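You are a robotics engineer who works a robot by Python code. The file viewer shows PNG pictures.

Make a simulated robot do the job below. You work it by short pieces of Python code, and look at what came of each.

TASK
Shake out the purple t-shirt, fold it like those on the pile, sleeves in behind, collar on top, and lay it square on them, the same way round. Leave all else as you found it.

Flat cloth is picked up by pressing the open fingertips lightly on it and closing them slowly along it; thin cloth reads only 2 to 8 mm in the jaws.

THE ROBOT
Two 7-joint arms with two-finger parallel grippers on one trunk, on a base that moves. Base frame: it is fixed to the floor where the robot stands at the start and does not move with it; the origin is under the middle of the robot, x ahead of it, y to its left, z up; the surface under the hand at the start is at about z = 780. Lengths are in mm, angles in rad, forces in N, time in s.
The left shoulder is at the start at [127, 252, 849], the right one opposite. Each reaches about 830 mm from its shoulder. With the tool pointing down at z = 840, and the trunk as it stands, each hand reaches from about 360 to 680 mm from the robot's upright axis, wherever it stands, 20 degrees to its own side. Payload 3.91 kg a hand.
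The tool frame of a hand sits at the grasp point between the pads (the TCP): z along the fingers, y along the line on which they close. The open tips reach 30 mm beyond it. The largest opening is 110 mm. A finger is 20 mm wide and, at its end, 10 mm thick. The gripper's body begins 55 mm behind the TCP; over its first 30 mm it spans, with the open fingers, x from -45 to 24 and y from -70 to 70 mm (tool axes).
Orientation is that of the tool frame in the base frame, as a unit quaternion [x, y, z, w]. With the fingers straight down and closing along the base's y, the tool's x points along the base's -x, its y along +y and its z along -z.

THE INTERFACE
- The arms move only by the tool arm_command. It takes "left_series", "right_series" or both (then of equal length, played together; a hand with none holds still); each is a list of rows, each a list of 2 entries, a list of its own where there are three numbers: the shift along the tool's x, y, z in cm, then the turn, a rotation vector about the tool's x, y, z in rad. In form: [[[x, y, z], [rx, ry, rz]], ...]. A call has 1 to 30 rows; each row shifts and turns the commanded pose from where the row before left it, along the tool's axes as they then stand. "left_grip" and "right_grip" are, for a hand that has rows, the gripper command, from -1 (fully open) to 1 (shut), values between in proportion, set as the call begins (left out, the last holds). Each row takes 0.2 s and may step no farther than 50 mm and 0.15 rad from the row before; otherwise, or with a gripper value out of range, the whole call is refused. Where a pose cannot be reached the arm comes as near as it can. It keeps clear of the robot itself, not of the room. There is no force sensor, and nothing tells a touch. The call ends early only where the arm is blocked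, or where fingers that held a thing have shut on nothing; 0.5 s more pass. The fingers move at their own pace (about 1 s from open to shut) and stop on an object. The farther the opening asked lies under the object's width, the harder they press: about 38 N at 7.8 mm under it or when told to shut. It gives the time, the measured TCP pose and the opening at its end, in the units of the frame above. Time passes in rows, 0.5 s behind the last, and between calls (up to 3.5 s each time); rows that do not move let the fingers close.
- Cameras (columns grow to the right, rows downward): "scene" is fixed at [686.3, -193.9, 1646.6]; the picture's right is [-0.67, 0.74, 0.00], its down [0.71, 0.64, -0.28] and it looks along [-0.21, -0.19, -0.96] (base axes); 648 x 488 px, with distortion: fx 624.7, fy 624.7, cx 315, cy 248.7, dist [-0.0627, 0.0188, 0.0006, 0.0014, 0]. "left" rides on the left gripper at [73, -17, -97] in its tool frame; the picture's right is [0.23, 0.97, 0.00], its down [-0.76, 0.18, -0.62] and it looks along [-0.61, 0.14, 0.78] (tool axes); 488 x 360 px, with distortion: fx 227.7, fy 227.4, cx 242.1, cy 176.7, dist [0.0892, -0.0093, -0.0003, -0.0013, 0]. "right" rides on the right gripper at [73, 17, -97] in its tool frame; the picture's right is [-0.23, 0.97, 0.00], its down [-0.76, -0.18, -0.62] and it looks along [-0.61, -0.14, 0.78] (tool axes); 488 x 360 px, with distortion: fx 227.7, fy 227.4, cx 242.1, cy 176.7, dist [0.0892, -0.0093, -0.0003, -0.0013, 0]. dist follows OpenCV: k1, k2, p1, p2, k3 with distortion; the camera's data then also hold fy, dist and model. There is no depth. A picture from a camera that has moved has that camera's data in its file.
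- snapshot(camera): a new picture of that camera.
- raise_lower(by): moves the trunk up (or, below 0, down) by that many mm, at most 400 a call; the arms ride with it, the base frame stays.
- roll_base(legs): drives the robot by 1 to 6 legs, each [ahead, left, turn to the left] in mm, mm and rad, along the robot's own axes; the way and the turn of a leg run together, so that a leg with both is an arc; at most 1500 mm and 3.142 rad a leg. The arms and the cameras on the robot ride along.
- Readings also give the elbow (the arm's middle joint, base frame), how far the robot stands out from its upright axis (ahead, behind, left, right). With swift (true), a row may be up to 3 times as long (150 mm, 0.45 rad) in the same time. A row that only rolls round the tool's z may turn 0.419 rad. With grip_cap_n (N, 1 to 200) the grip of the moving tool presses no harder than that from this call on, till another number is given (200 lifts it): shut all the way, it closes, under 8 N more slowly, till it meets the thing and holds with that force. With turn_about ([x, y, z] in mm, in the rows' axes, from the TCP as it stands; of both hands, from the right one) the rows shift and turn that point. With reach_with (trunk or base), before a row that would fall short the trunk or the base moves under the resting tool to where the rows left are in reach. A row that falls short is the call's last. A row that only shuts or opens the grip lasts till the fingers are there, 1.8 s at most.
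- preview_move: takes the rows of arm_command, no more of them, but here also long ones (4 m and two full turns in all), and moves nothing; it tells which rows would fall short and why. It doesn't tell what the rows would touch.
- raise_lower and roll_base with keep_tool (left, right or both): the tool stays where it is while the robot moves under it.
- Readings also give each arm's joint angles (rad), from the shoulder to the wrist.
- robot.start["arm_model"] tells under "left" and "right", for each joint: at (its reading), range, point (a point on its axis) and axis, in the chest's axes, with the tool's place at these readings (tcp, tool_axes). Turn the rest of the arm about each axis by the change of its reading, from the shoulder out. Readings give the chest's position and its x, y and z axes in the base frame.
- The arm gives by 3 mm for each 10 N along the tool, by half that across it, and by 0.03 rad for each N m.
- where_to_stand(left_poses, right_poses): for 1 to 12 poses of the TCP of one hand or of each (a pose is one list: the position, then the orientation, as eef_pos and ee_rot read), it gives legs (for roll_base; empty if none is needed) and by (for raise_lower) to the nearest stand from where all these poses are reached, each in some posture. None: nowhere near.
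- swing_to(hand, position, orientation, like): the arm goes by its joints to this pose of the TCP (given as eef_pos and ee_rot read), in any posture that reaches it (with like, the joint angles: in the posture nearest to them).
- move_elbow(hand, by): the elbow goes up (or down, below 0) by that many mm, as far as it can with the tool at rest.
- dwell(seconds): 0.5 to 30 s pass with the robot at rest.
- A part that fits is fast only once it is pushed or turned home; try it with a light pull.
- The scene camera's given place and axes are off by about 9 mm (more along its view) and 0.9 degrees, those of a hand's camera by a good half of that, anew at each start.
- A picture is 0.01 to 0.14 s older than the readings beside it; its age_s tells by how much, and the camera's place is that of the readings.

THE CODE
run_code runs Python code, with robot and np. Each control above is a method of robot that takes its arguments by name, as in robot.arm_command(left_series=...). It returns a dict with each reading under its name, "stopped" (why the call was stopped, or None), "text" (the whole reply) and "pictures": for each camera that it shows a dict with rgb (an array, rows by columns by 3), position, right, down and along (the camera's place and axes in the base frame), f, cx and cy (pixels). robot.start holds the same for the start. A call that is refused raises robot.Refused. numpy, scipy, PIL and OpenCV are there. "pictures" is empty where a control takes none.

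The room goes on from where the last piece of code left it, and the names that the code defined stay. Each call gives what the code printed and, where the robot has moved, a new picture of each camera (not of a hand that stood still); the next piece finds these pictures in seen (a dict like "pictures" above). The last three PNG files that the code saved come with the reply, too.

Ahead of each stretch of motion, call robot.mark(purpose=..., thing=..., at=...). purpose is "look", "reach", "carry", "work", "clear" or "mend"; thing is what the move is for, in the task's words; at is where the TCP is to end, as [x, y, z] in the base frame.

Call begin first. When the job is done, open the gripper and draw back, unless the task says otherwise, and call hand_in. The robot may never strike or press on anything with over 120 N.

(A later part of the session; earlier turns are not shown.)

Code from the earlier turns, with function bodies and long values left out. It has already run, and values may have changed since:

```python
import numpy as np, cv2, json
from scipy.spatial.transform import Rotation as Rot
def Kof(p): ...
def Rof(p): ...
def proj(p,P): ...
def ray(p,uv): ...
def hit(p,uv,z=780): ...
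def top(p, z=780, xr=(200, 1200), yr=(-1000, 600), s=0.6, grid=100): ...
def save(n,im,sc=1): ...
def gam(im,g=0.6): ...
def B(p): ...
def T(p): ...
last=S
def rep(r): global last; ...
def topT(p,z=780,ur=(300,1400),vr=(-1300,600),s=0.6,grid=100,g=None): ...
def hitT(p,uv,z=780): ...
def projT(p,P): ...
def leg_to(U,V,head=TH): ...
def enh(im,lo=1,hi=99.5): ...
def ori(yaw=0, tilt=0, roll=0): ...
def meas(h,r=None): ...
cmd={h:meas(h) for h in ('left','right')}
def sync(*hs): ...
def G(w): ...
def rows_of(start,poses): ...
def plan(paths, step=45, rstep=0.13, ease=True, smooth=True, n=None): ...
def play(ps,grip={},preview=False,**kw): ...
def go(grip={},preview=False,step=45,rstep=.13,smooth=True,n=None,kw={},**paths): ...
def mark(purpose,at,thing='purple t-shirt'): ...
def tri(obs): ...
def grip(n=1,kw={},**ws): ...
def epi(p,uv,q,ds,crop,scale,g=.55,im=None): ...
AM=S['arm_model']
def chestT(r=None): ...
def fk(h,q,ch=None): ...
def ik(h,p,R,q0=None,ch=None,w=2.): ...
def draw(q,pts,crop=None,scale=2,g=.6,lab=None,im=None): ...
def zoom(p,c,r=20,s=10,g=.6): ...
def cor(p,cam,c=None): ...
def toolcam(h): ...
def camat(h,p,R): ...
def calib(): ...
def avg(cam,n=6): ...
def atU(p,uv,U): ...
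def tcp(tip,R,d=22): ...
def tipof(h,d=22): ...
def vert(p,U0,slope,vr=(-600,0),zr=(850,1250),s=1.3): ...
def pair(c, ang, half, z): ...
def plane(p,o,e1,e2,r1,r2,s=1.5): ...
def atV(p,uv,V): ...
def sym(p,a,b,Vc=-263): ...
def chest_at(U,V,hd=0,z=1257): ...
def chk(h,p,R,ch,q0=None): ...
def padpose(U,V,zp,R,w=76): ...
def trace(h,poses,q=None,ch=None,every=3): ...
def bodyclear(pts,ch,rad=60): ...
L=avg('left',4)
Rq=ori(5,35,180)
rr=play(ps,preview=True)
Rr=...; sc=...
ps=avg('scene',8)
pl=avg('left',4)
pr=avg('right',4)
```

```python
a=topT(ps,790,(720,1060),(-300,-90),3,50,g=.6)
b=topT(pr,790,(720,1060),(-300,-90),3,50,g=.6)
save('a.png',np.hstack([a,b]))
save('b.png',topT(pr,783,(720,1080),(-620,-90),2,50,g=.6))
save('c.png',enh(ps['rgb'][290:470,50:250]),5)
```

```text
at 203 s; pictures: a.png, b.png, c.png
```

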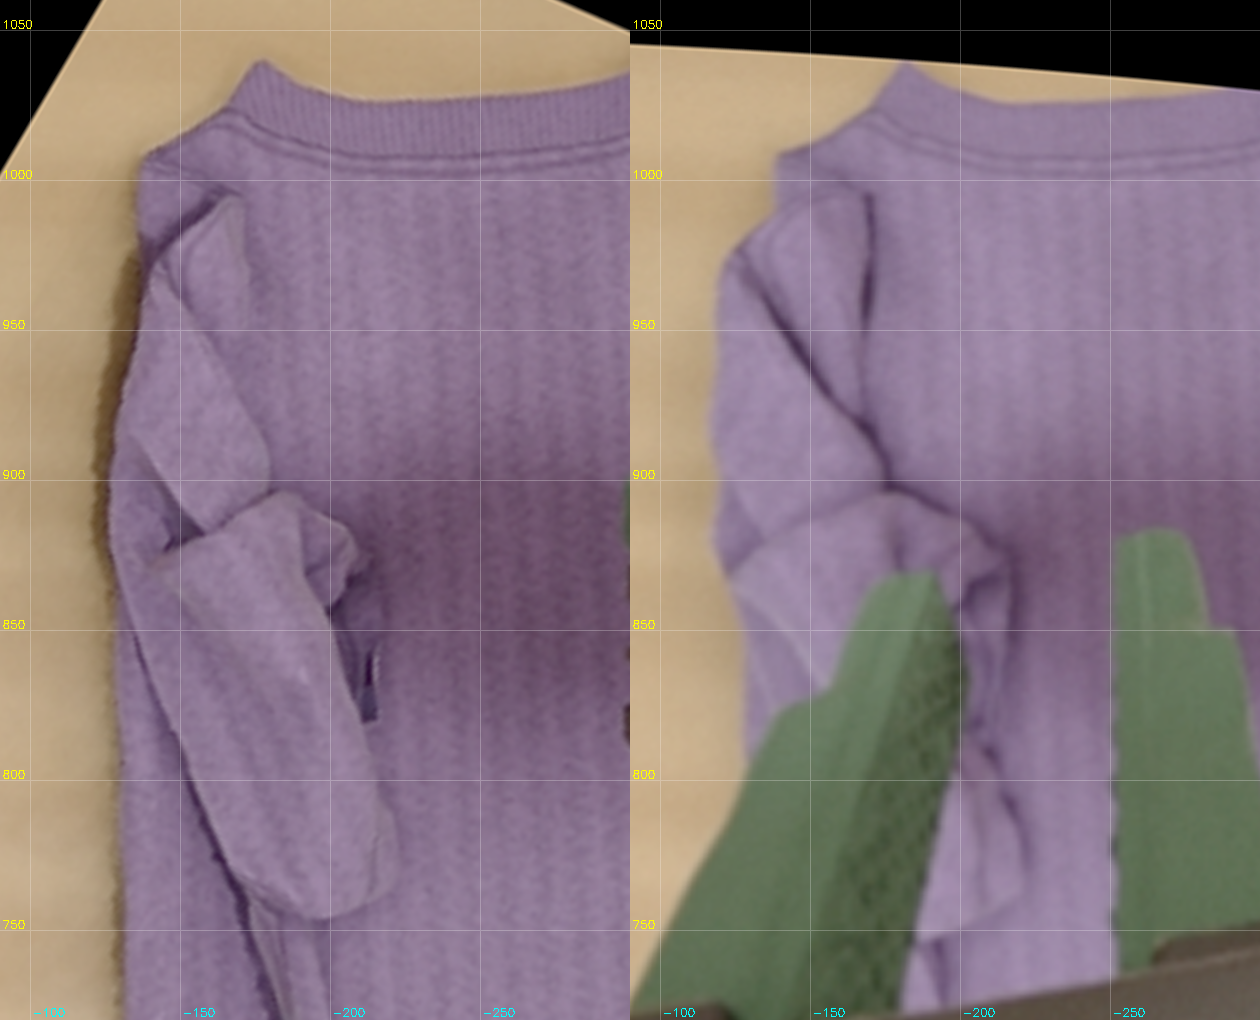

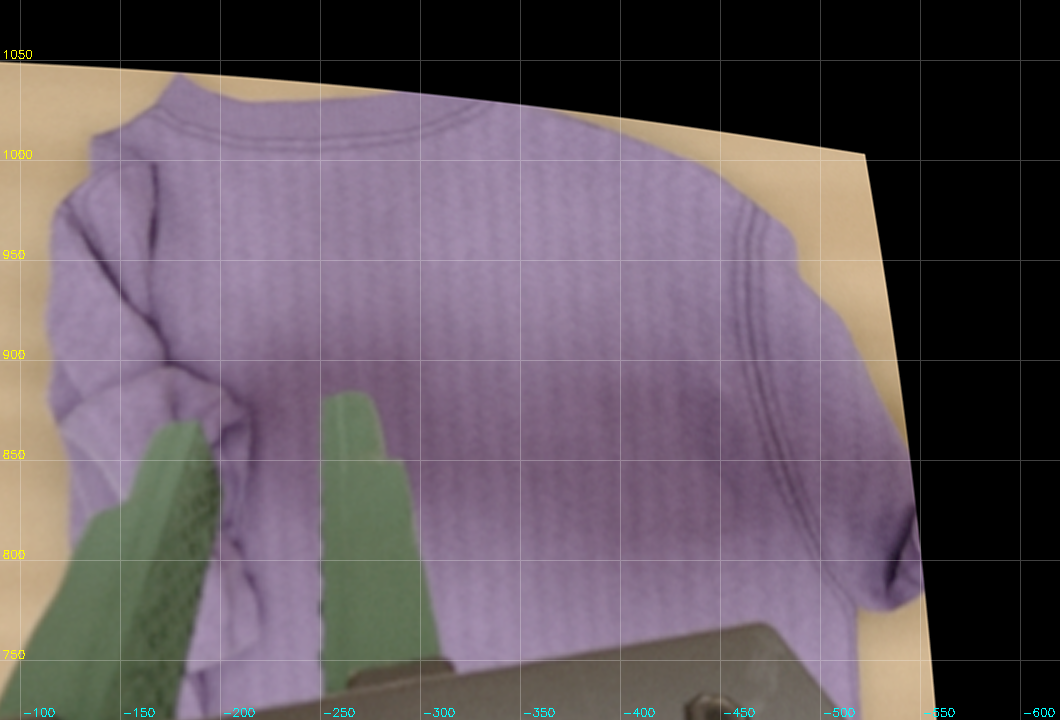

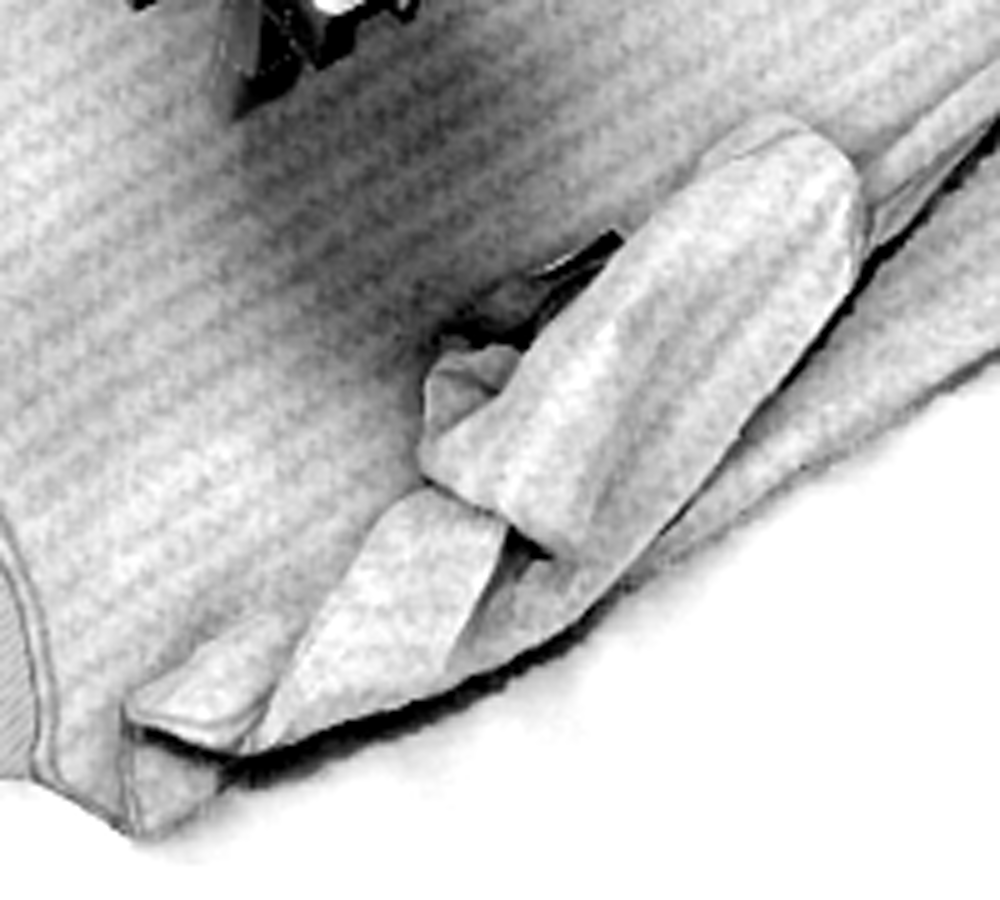

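```python
pr0=pr; ps0=ps
Rs=ori(90,30,-90)
w=[tcp([818,-238,852],Rs,30)]
trace('right',plan({'right':w})['right'])
rr=go(right=w,preview=True)
if 'every row' in rr['text']:
    mark('reach',tcp([815,-208,796],Rs,30)[0],'left sleeve of the purple t-shirt')
    go(right=w,grip={'right':36})
    ps=avg('scene',6); pr=avg('right',6)
    save('a.png',gam(pr['rgb']),2.5)
    save('b.png',gam(ps['rgb'][230:488,0:330]),3)
```

```text
r 0 [ 844. -262.  985.] [ 1.71  1.26 -1.26  1.96  1.04 -1.51 -1.75] 0.0 0.0
r 3 [ 830. -257.  926.] [ 1.57  1.34 -1.26  1.89  1.28 -1.14 -1.76] 0.0 0.0
r 6 [ 818. -253.  878.] [ 1.44  1.36 -1.28  1.78  1.59 -0.85 -1.94] 0.0 0.0
every row is in reach
t 204.7 stopped: None
left T [ 394.2 -129.8  921.7] w 29.4 q [1.84, 0.305, -1.635, 2.258, 1.15, -1.457, -0.122] elbowT [ 176.  129. 1108.]
right T [ 818.4 -253.6  877.9] w 36.3 q [1.4, 1.356, -1.234, 1.778, 1.585, -0.853, -1.937] elbowT [ 706. -628. 1113.]
base [62.3, -408.0, 0.574] T [ 176. -374.    0.] out [540.0, 280.0, 390.0, 640.0] chest [98.1, -383.1, 1169.0] [0.7613, 0.4996, -0.4134] travel [-422.0, 92.0]
right meas-cmd [ 0.4 -0.6 -0.1] ang 0.005
at 205 s; pictures: scene, right, a.png, b.png
```

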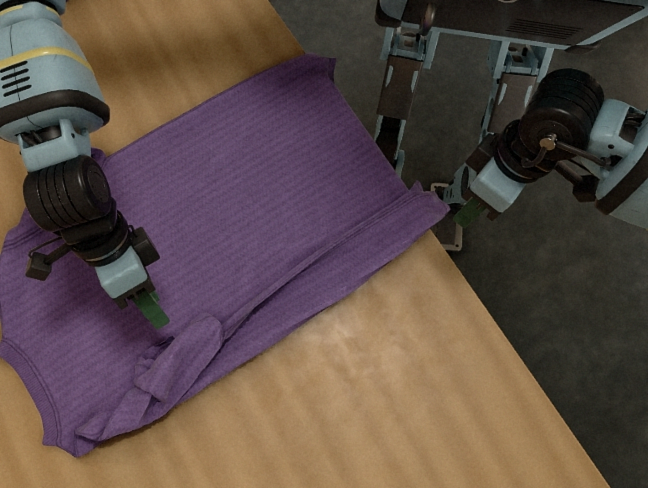

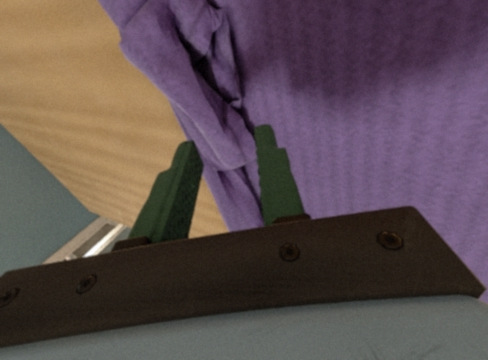

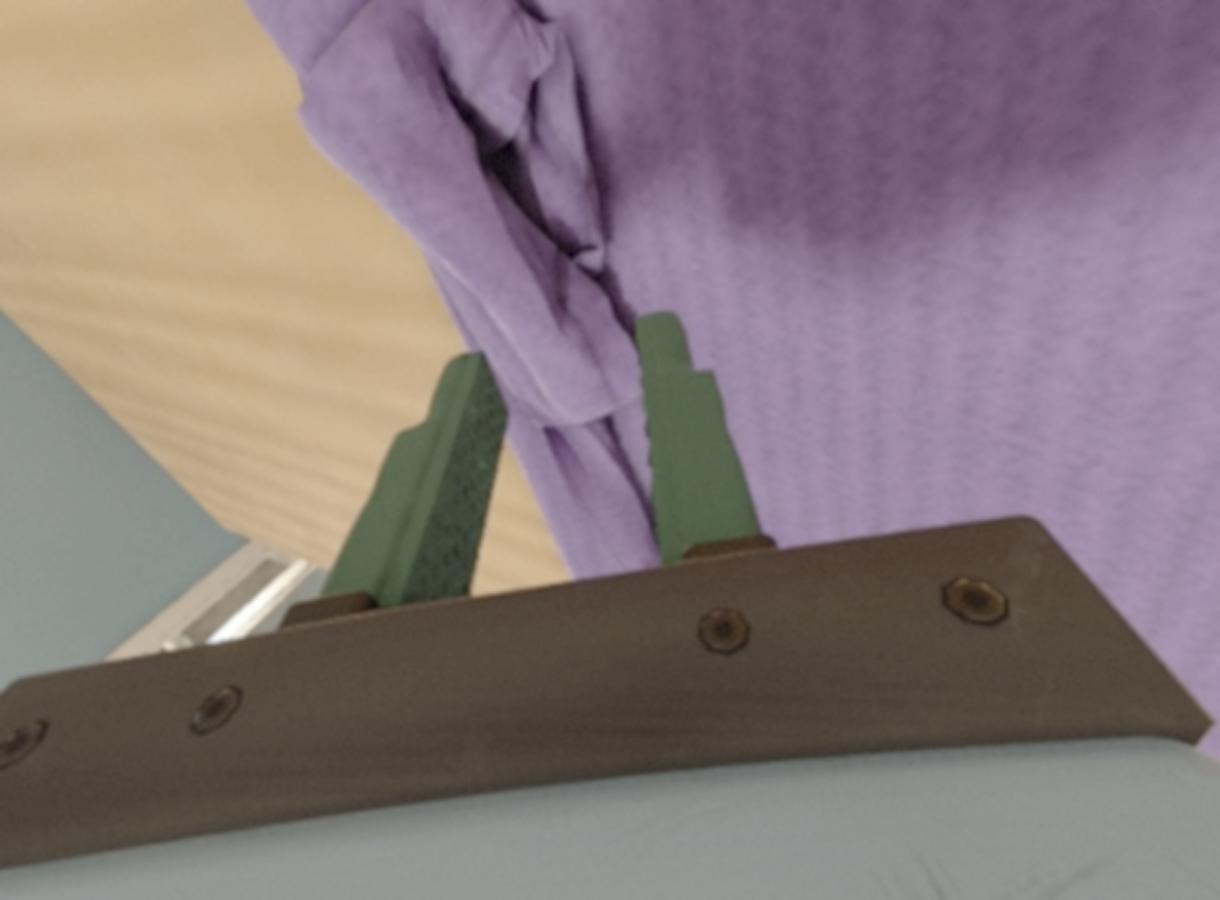

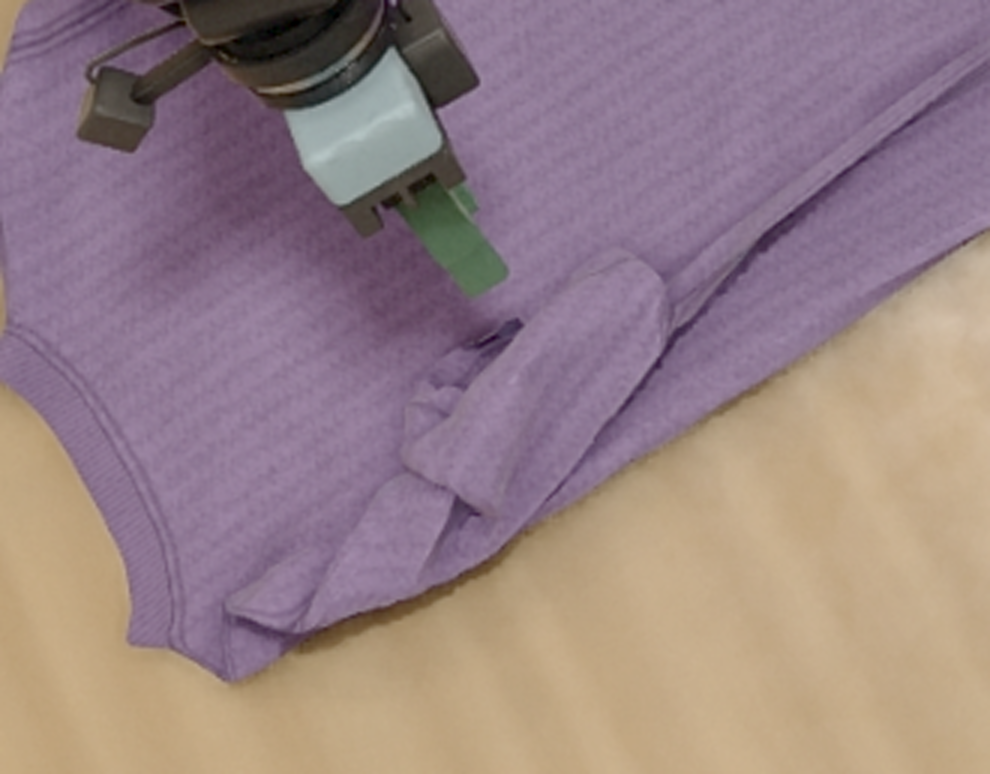

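```python
for nm,s_,r_ in [('outer corner',(163,400.7),(121,43)),('cuff corner',(173,337.3),(240,105)),('small peak',(141.5,360),(219,12)),('near end top',(221,324),(221,170)),('near end low',(207,314.5),(246,164)),('crease',(170,355),(224,128))]:
    print(nm,tri([(ps,s_),(pr,r_)]))
save('a.png',enh(pr['rgb'][0:200,90:300]),5)
save('b.png',enh(ps['rgb'][300:440,110:240]),7)
```

```text
outer corner (array([ 872.49119202, -137.82232469,  817.54107876]), [array([-3.1,  2.4]), array([5.2, 7. ])])
cuff corner (array([ 818.67933058, -212.6145784 ,  792.87136947]), [array([ 0.5, -0.8]), array([-0.9, -1.2])])
small peak (array([ 876.67324984, -208.51850837,  782.84013666]), [array([-1.7,  1.5]), array([2.3, 5. ])])
near end top (array([ 755.17914293, -186.86549547,  813.30226958]), [array([-0.9,  2.3]), array([2.1, 2.5])])
near end low (array([ 763.45021395, -212.24187086,  805.02462591]), [array([-0.1,  0.3]), array([0.3, 0.4])])
crease (array([ 819.35638187, -196.70958118,  812.03038432]), [array([  5.4, -10.4]), array([-12.6, -14.7])])
at 205 s; pictures: a.png, b.png
```

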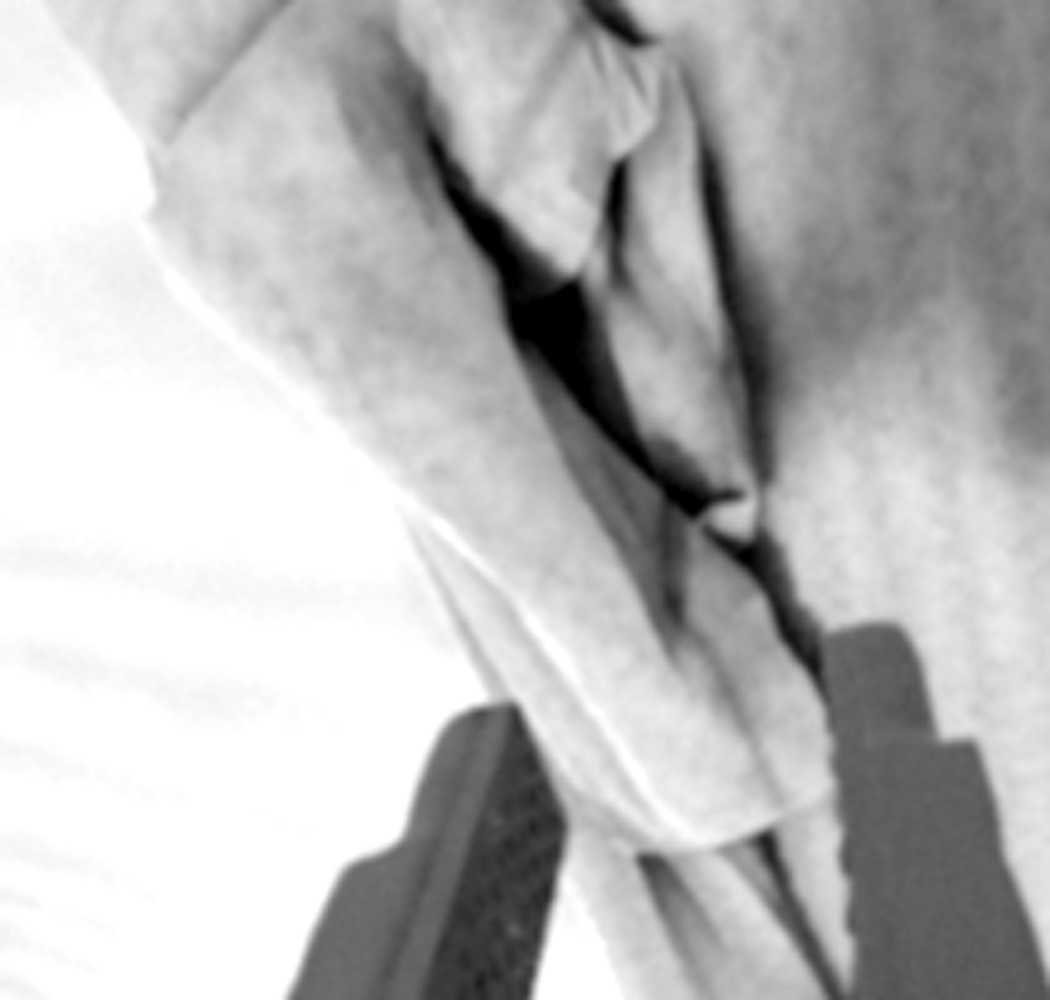

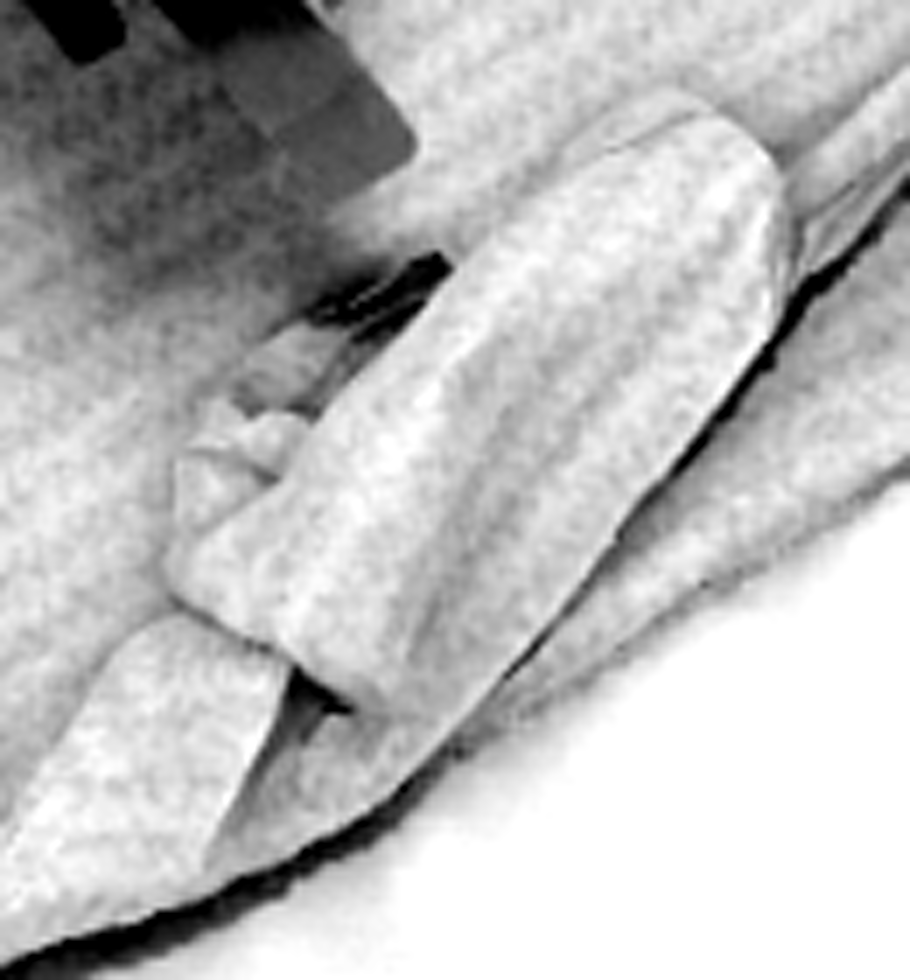

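```python
Rs=ori(90,35,-90)
mark('reach',tcp([828,-196,793],Rs,30)[0],'left sleeve of the purple t-shirt')
go(right=[tcp([826,-212,815],Rs,30),tcp([828,-198,804],Rs,30)],grip={'right':44},step=25)
pr=avg('right',3); a=gam(pr['rgb'])
go(right=[tcp([828,-196,793],Rs,30)],grip={'right':0},n=4)
pr=avg('right',3); ps=avg('scene',4)
save('a.png',np.hstack([a,gam(pr['rgb'])]),1.6)
save('b.png',gam(ps['rgb'][230:488,0:330]),3)
```

```text
t 205.9 stopped: None
left T [ 394.1 -129.8  921.7] w 29.4 q [1.841, 0.304, -1.634, 2.258, 1.152, -1.457, -0.12] elbowT [ 176.  129. 1108.]
right T [ 827.5 -214.6  828.3] w 44.3 q [1.375, 1.222, -1.307, 1.62, 1.614, -0.688, -2.026] elbowT [ 715. -593. 1084.]
base [62.3, -408.1, 0.574] T [ 176. -374.    0.] out [580.0, 280.0, 390.0, 620.0] chest [98.1, -382.9, 1168.6] [0.7611, 0.4994, -0.414] travel [-422.0, 92.0]
right meas-cmd [-0.5  0.6 -0.3] ang 0.002
t 207.6 stopped: None
left T [ 394.1 -129.8  921.7] w 29.4 q [1.841, 0.305, -1.634, 2.258, 1.152, -1.457, -0.122] elbowT [ 175.  129. 1107.]
right T [ 828.6 -213.   817.5] w 2.5 q [1.358, 1.203, -1.307, 1.593, 1.614, -0.67, -2.039] elbowT [ 716. -589. 1079.]
base [62.3, -408.1, 0.574] T [ 176. -374.    0.] out [570.0, 280.0, 390.0, 620.0] chest [98.0, -383.1, 1168.6] [0.7611, 0.4994, -0.4139] travel [-422.0, 92.0]
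right meas-cmd [ 0.6  0.2 -0.1] ang 0.006
at 208 s; pictures: scene, right, a.png, b.png
```

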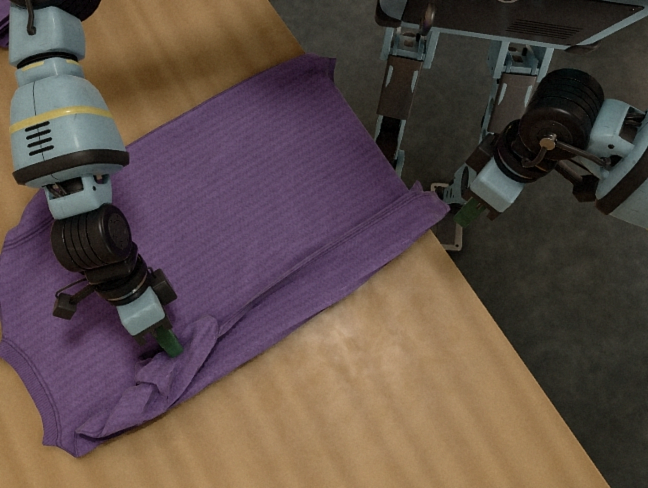

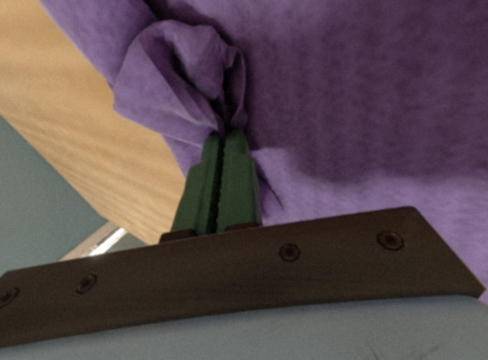

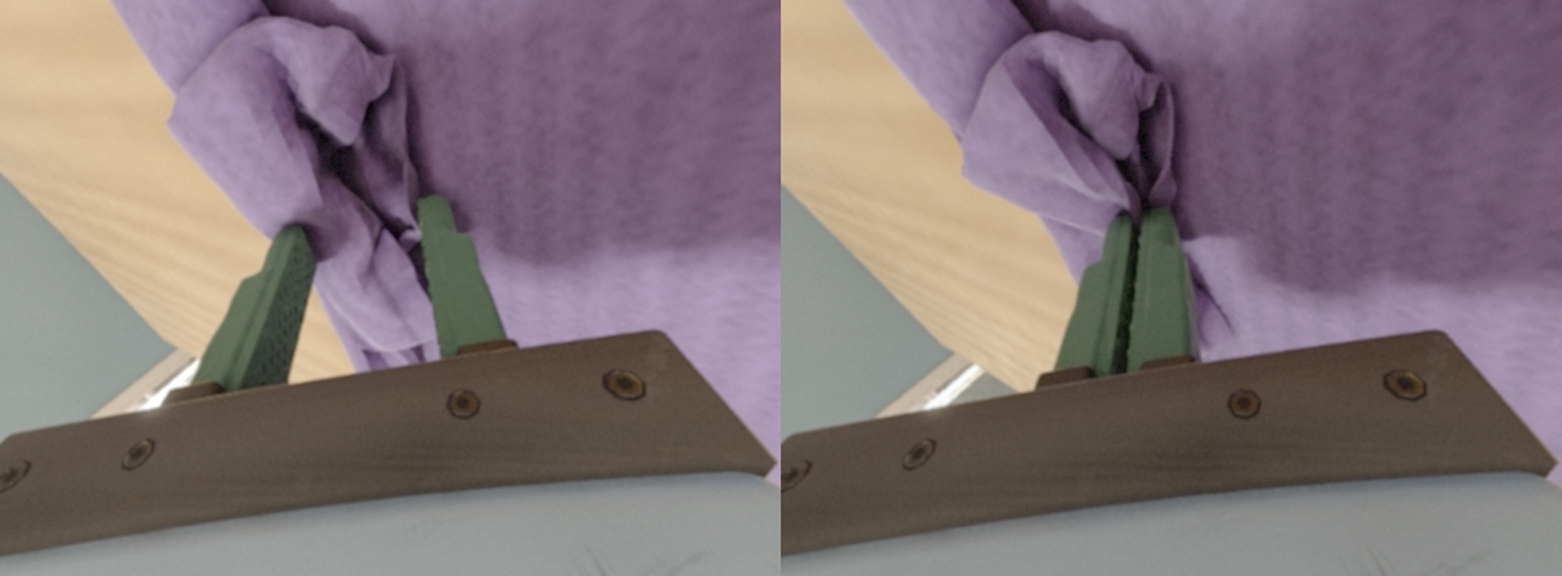

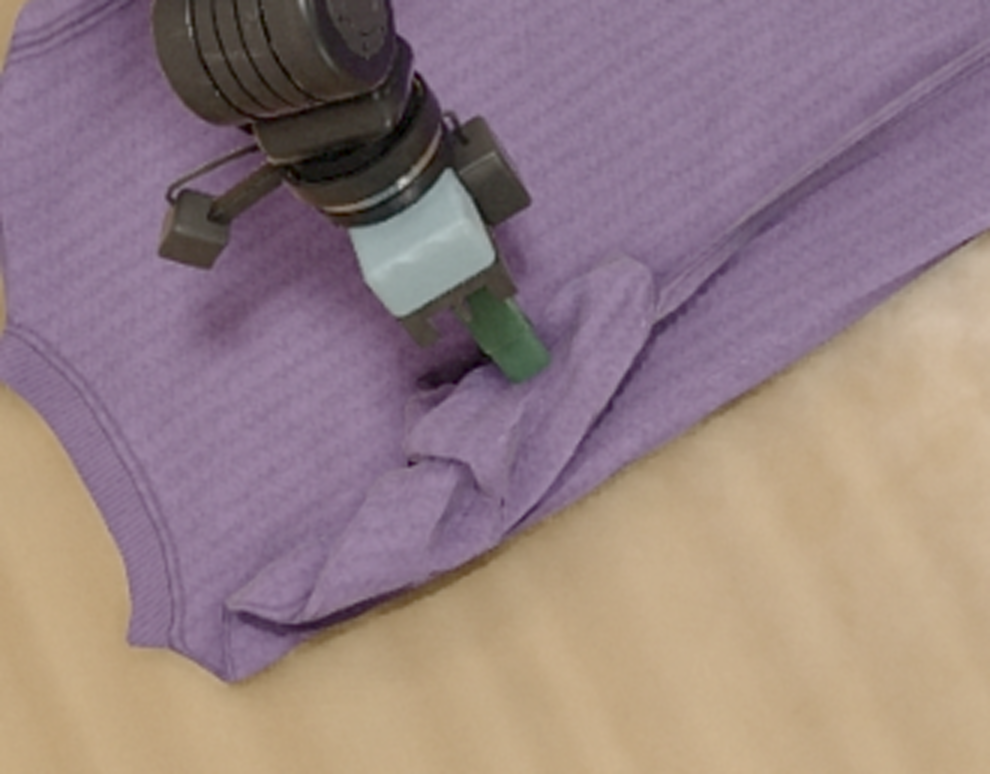

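```python
mark('work',tcp([838,-275,832],Rs,30)[0],'left sleeve of the purple t-shirt')
go(right=[tcp([830,-215,822],Rs,30),tcp([836,-268,836],Rs,30)],step=22)
pr=avg('right',3); ps=avg('scene',4)
save('a.png',gam(pr['rgb']),2)
save('b.png',topT(ps,790,(650,1060),(-400,-60),2.5,50,g=.6))
```

```text
t 209.3 stopped: None
left T [ 394.1 -129.7  921.6] w 29.4 q [1.841, 0.305, -1.634, 2.258, 1.152, -1.457, -0.12] elbowT [ 175.  129. 1107.]
right T [ 835.9 -284.9  860.8] w 2.5 q [1.323, 1.429, -1.253, 1.724, 1.777, -0.695, -2.173] elbowT [ 697. -649. 1121.]
base [62.3, -408.0, 0.574] T [ 176. -374.    0.] out [520.0, 280.0, 390.0, 640.0] chest [98.1, -383.0, 1168.6] [0.7611, 0.4994, -0.414] travel [-422.0, 92.0]
right meas-cmd [-0.1  0.3  0.2] ang 0.005
at 209 s; pictures: scene, right, a.png, b.png
```

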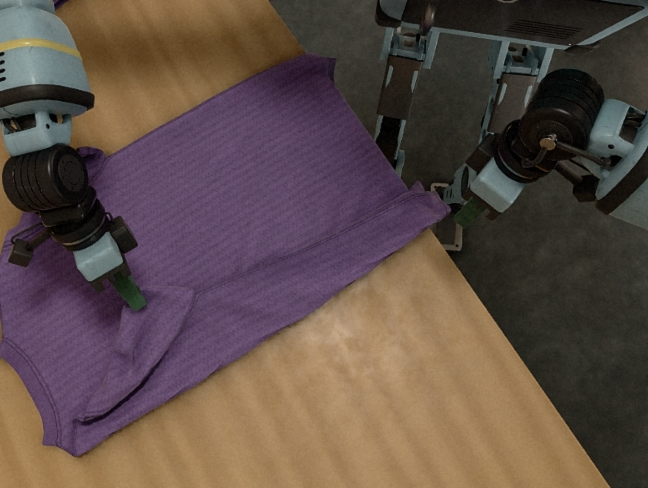

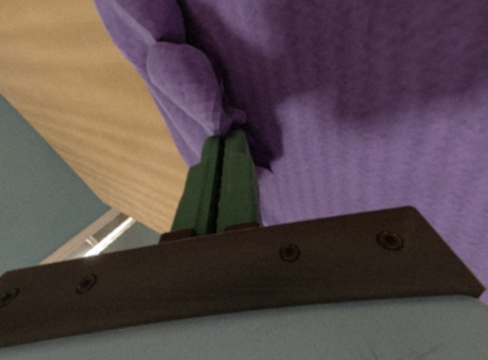

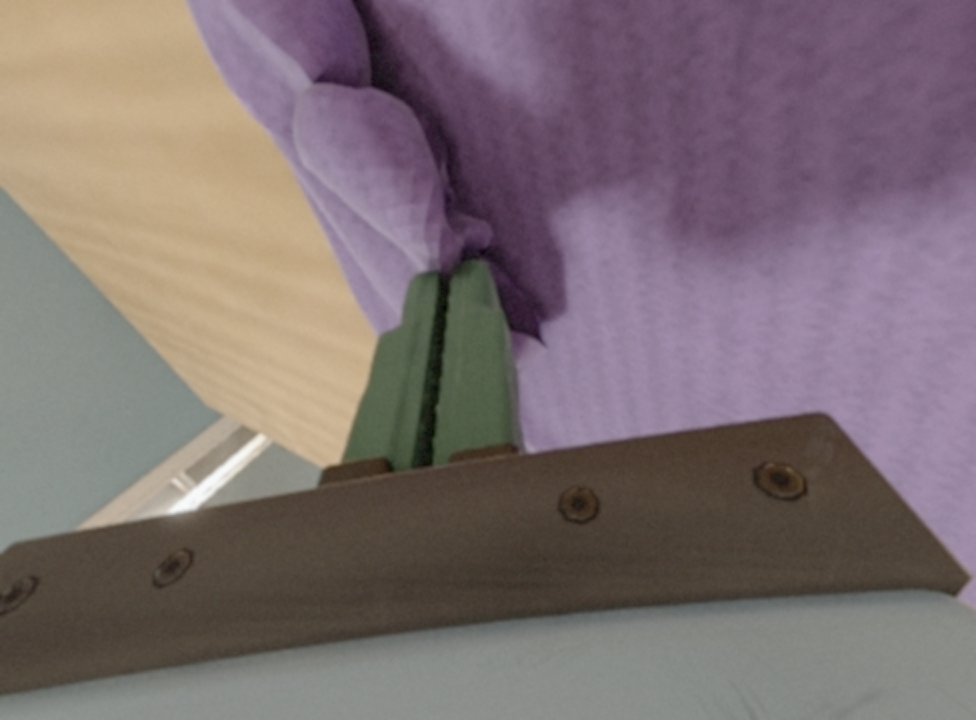

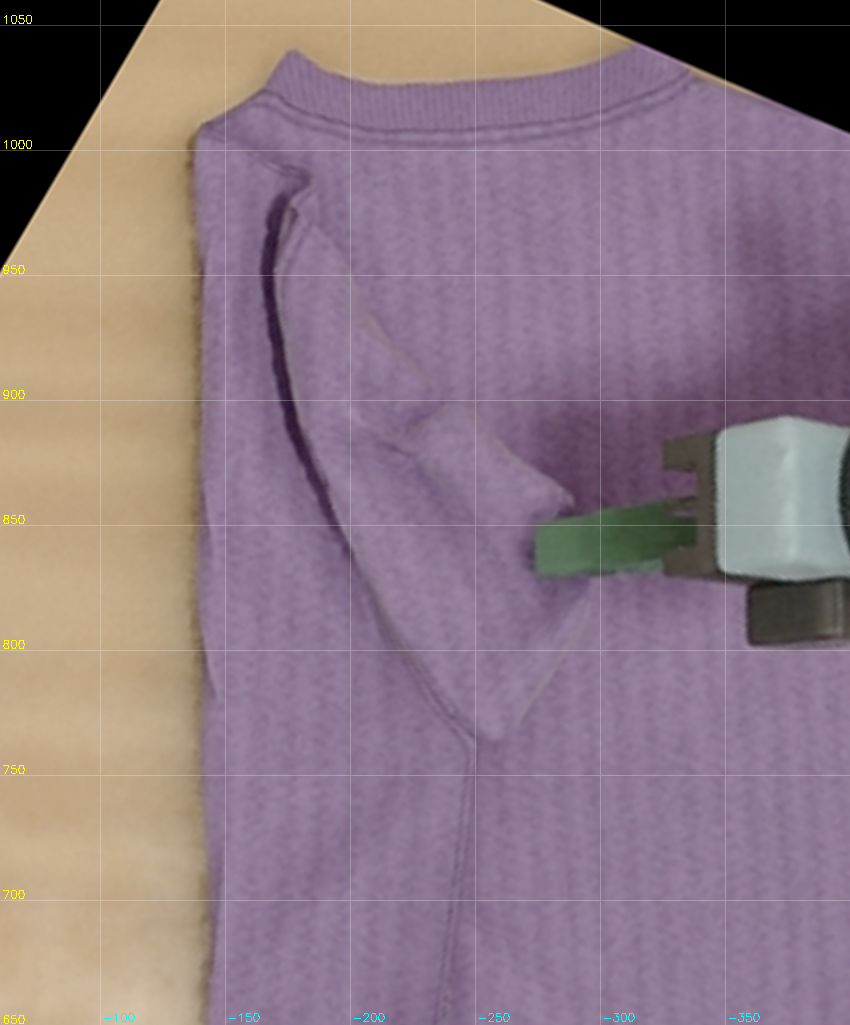

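```python
mark('work',tcp([856,-305,800],Rs,30)[0],'left sleeve of the purple t-shirt')
go(right=[tcp([848,-292,822],Rs,30),tcp([856,-305,802],Rs,30)],step=18)
pr=avg('right',3); ps=avg('scene',4)
save('a.png',gam(pr['rgb']),2)
save('b.png',topT(ps,790,(650,1060),(-400,-60),2.5,50,g=.6))
```

```text
t 210.7 stopped: None
left T [ 394.2 -129.9  921.6] w 29.4 q [1.841, 0.305, -1.634, 2.258, 1.152, -1.457, -0.12] elbowT [ 175.  129. 1107.]
right T [ 856.6 -322.1  826.9] w 2.5 q [1.229, 1.443, -1.258, 1.613, 1.95, -0.639, -2.417] elbowT [ 693. -655. 1118.]
base [62.3, -408.0, 0.574] T [ 176. -374.    0.] out [500.0, 280.0, 390.0, 650.0] chest [98.2, -383.1, 1168.6] [0.7611, 0.4994, -0.414] travel [-422.0, 92.0]
right meas-cmd [0.6 0.1 0.3] ang 0.003
at 211 s; pictures: scene, right, a.png, b.png
```

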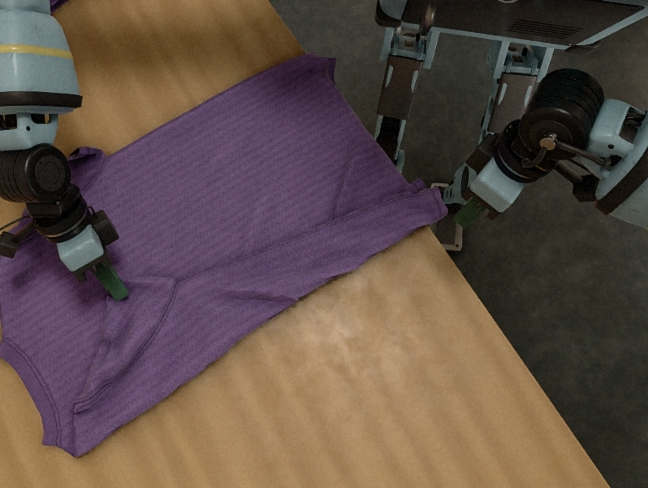

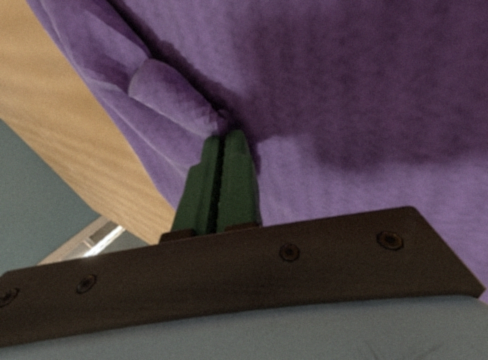

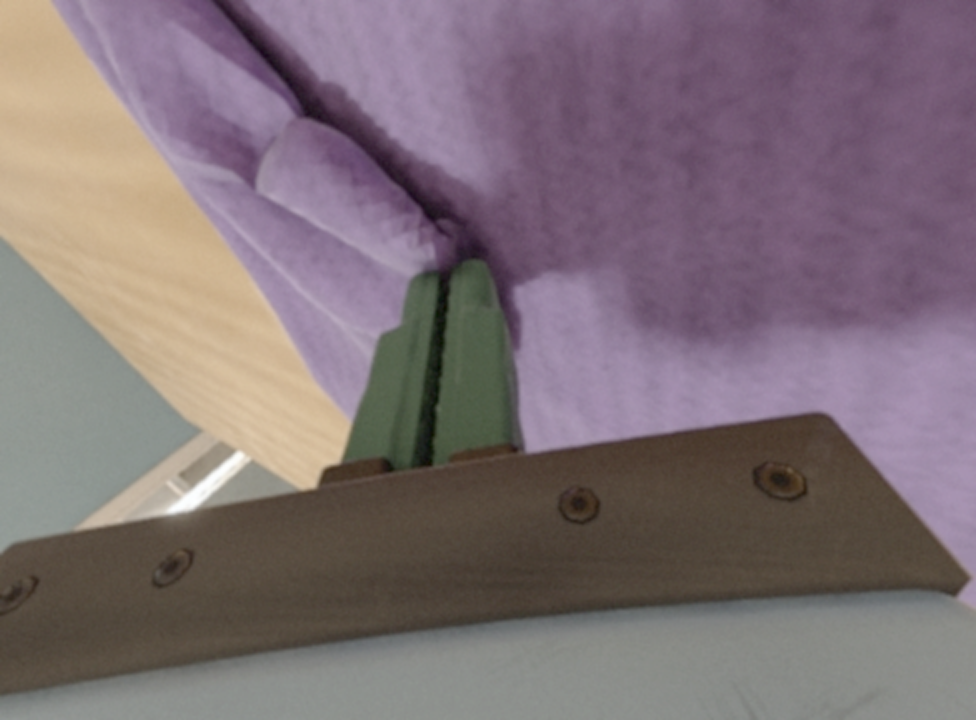

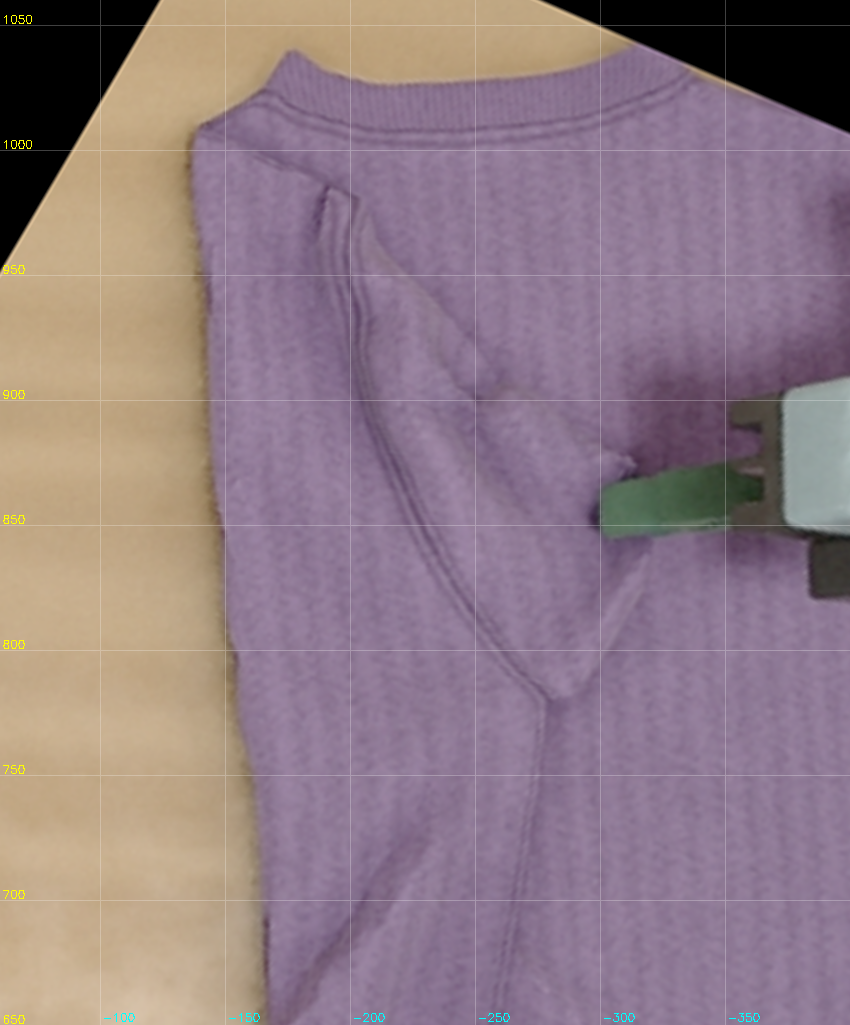

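```python
ps=avg('scene',8)
save('a.png',np.hstack([topT(ps0,783,(340,1080),(-600,-80),1.3,50,g=.6),topT(ps,783,(340,1080),(-600,-80),1.3,50,g=.6)]))
save('b.png',enh(ps['rgb'][40:470,0:470]),2.5)
```

```text
at 211 s; pictures: a.png, b.png
```

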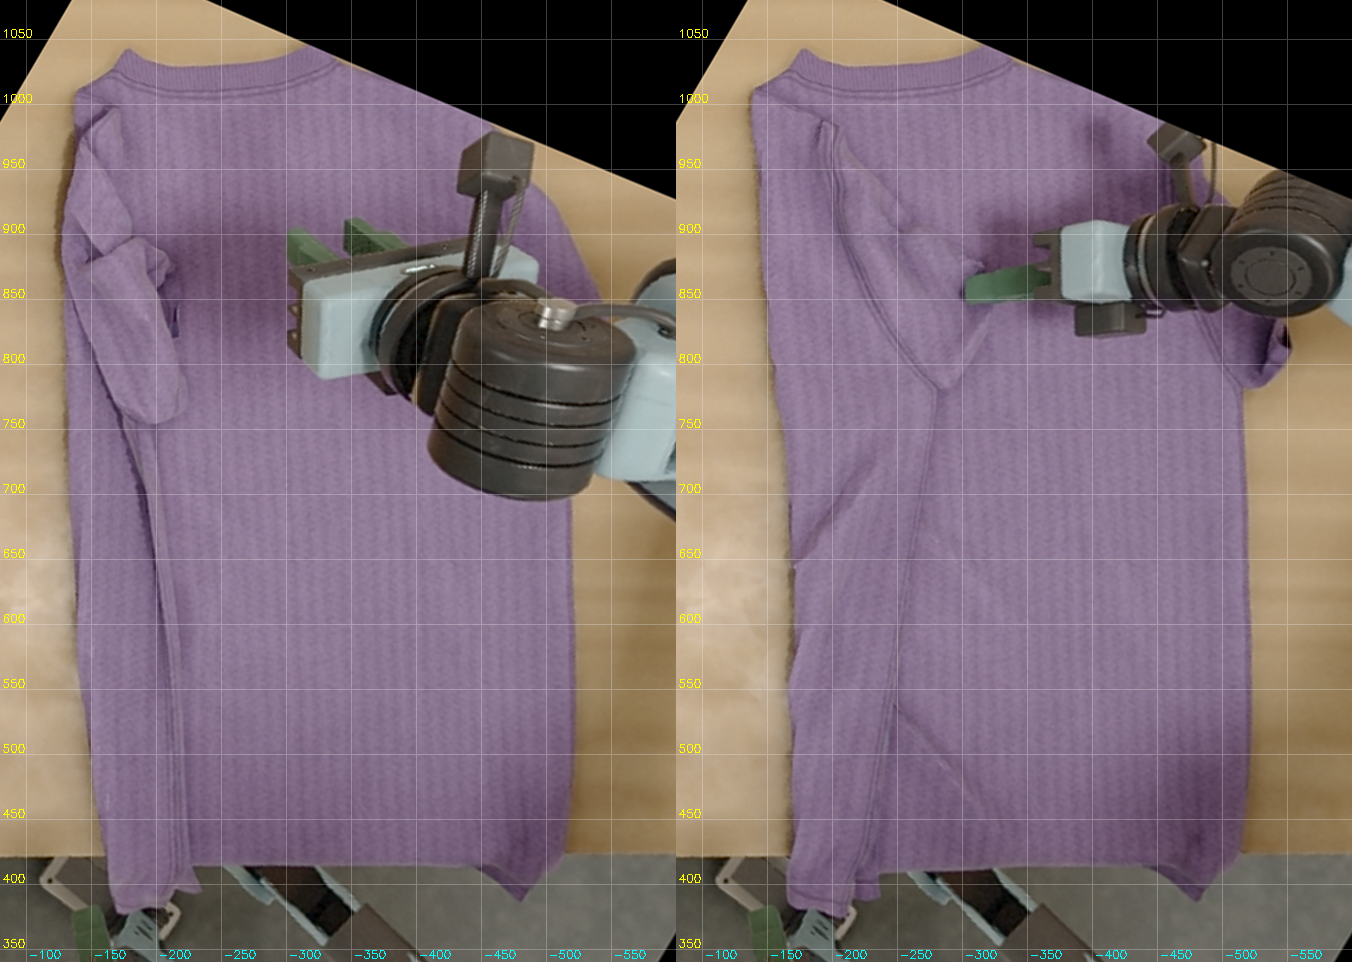

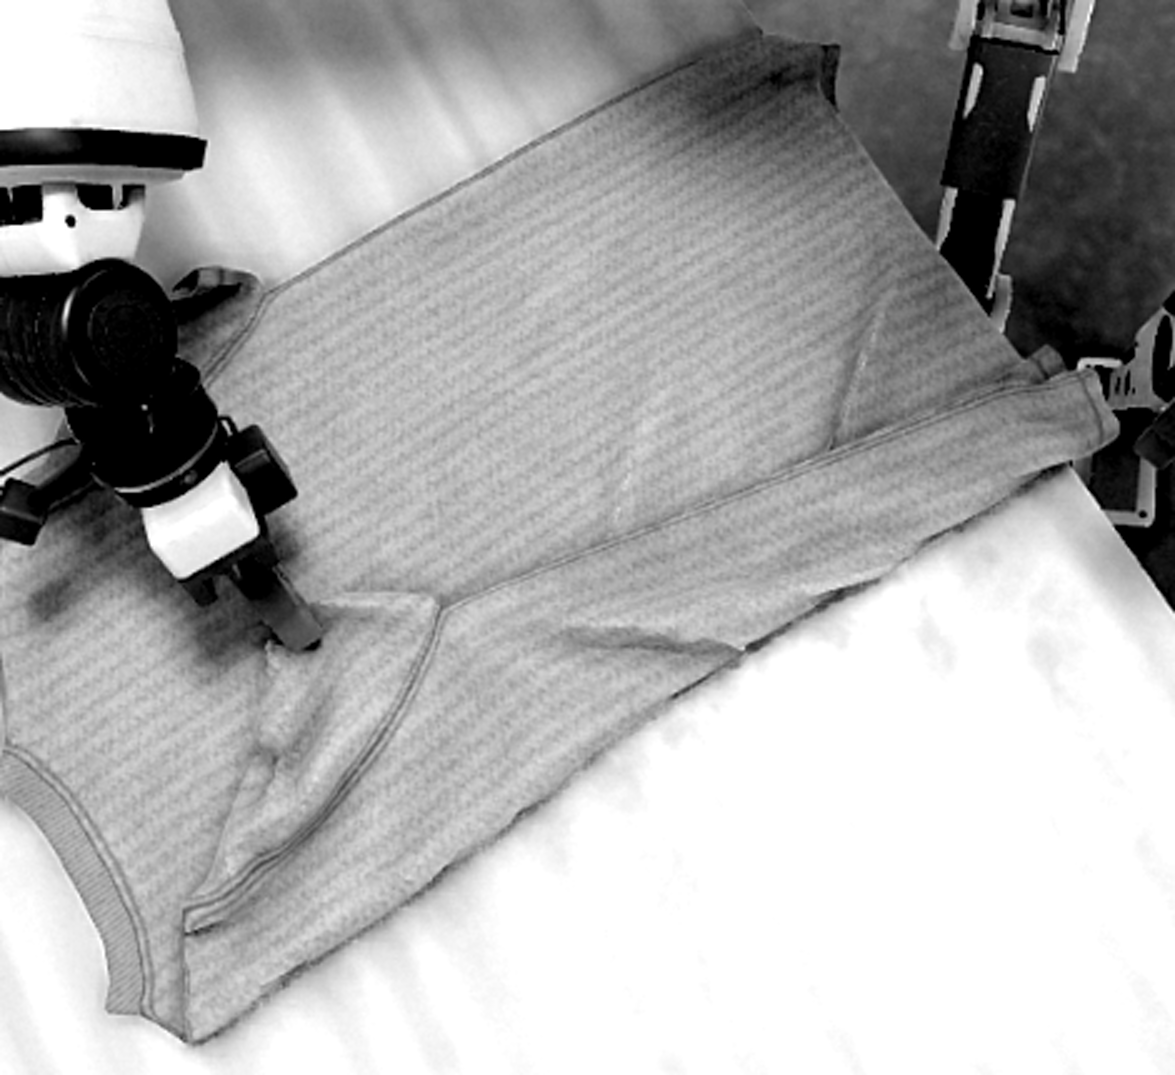

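```python
def ori2(fw,lat,hd):
    # lean forward (+U) by fw, sideways (+V) by lat; hd: heading of the upright hand (0: camera on robot side)
    return Rot.from_euler('x',lat,degrees=True)*Rot.from_euler('y',-fw,degrees=True)*ori(hd,0,0)
print(np.round(ori2(0,35,180).apply([0,0,1]),2),(ori2(0,35,180).inv()*ori(90,35,-90)).magnitude())
for bV in (-600,-650):
    ch=chest_at(176,bV,49.4,1169); print('base V',bV)
    q=last['right_joint angles']
    for tip,R in [([935,-495,792],ori2(20,25,180)),([935,-409,850],ori2(25,0,180)),([935,-330,797],ori2(30,-20,180))]:
        q=chk('right',*tcp(tip,R,30),ch,q); print('   clear',bodyclear(fk('right',q,ch)[2],ch))
    q=last['left_joint angles']
    for tip,R in [([440,-503,792],ori2(5,25,0)),([440,-436,835],ori2(5,0,0)),([440,-385,797],ori2(5,-25,0))]:
        q=chk('left',*tcp(tip,R,30),ch,q); print('   clear',bodyclear(fk('left',q,ch)[2],ch))
print(AM['left']['range'],AM['right']['range'])
```

```text
[ 0.    0.57 -0.82] 2.1938315918206878e-16
base V -600
right [ 925. -507.  818.] [ 1.32  1.23 -1.25  1.5   1.16 -0.72 -1.81] err 0.0 0.0 elbow [ 709. -832. 1082.] wrist [ 860. -582.  979.]
   clear 348
right [ 922. -409.  877.] [ 1.67  0.84 -1.38  1.28  0.95 -1.35 -1.78] err 0.0 0.0 elbow [ 729. -694. 1089.] wrist [ 842. -409. 1049.]
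   clear 302
right [ 920. -321.  821.] [ 1.7   0.13 -1.52  0.19  0.86 -1.27 -2.12] err 3.6 0.01 elbow [ 622. -486. 1065.] wrist [ 822. -269.  977.]
   clear 202
left [ 437. -516.  819.] [ 1.4  -0.38 -1.81  1.67  0.79 -1.99  1.16] err 4.9 0.01 elbow [ 295. -306.  989.] wrist [ 418. -589.  990.]
   clear 19
left [ 437. -436.  865.] [ 1.42 -0.02 -1.47  1.92  0.98 -1.8   0.96] err 0.0 0.0 elbow [ 232. -202.  985.] wrist [ 421. -436. 1054.]
   clear 96
left [ 437. -372.  824.] [ 1.25  0.25 -1.26  1.81  1.22 -1.5   0.54] err 0.0 0.0 elbow [ 143. -168.  946.] wrist [ 421. -292.  996.]
   clear 188
base V -650
right [ 925. -507.  818.] [ 1.4   1.1  -1.27  1.42  1.12 -0.78 -1.78] err 0.0 0.0 elbow [ 718. -841. 1069.] wrist [ 860. -582.  979.]
   clear 334
right [ 922. -409.  877.] [ 1.72  0.68 -1.42  1.09  0.97 -1.33 -1.81] err 0.0 0.0 elbow [ 720. -690. 1091.] wrist [ 842. -409. 1049.]
   clear 280
right [ 920. -321.  821.] [ 1.72  0.08 -1.61  0.19  0.93 -1.25 -2.08] err 30.4 0.06 elbow [ 610. -525. 1069.] wrist [ 801. -297.  984.]
   clear 195
left [ 437. -516.  819.] [ 1.44 -0.27 -1.78  1.73  0.78 -1.98  1.11] err 0.0 0.0 elbow [ 282. -320.  992.] wrist [ 421. -596.  991.]
   clear 46
left [ 437. -436.  865.] [ 1.45  0.1  -1.43  1.93  1.01 -1.76  0.86] err 0.0 0.0 elbow [ 207. -222.  993.] wrist [ 421. -436. 1054.]
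   clear 131
left [ 437. -372.  824.] [ 1.28  0.32 -1.21  1.75  1.29 -1.5   0.42] err 0.0 0.0 elbow [ 129. -201.  957.] wrist [ 421. -292.  996.]
   clear 206
[[-1.15192, 2.96706], [-0.40143, 2.56563], [-2.56563, 2.56563], [0.03491, 2.51327], [-2.86234, 2.86234], [-2.00713, 2.00713], [-3.00197, 3.00197]] [[-1.15192, 2.96706], [-0.40143, 2.56563], [-2.56563, 2.56563], [0.03491, 2.51327], [-2.86234, 2.86234], [-2.00713, 2.00713], [-3.00197, 3.00197]]
at 211 s; pictures: none, as the robot has not moved
```

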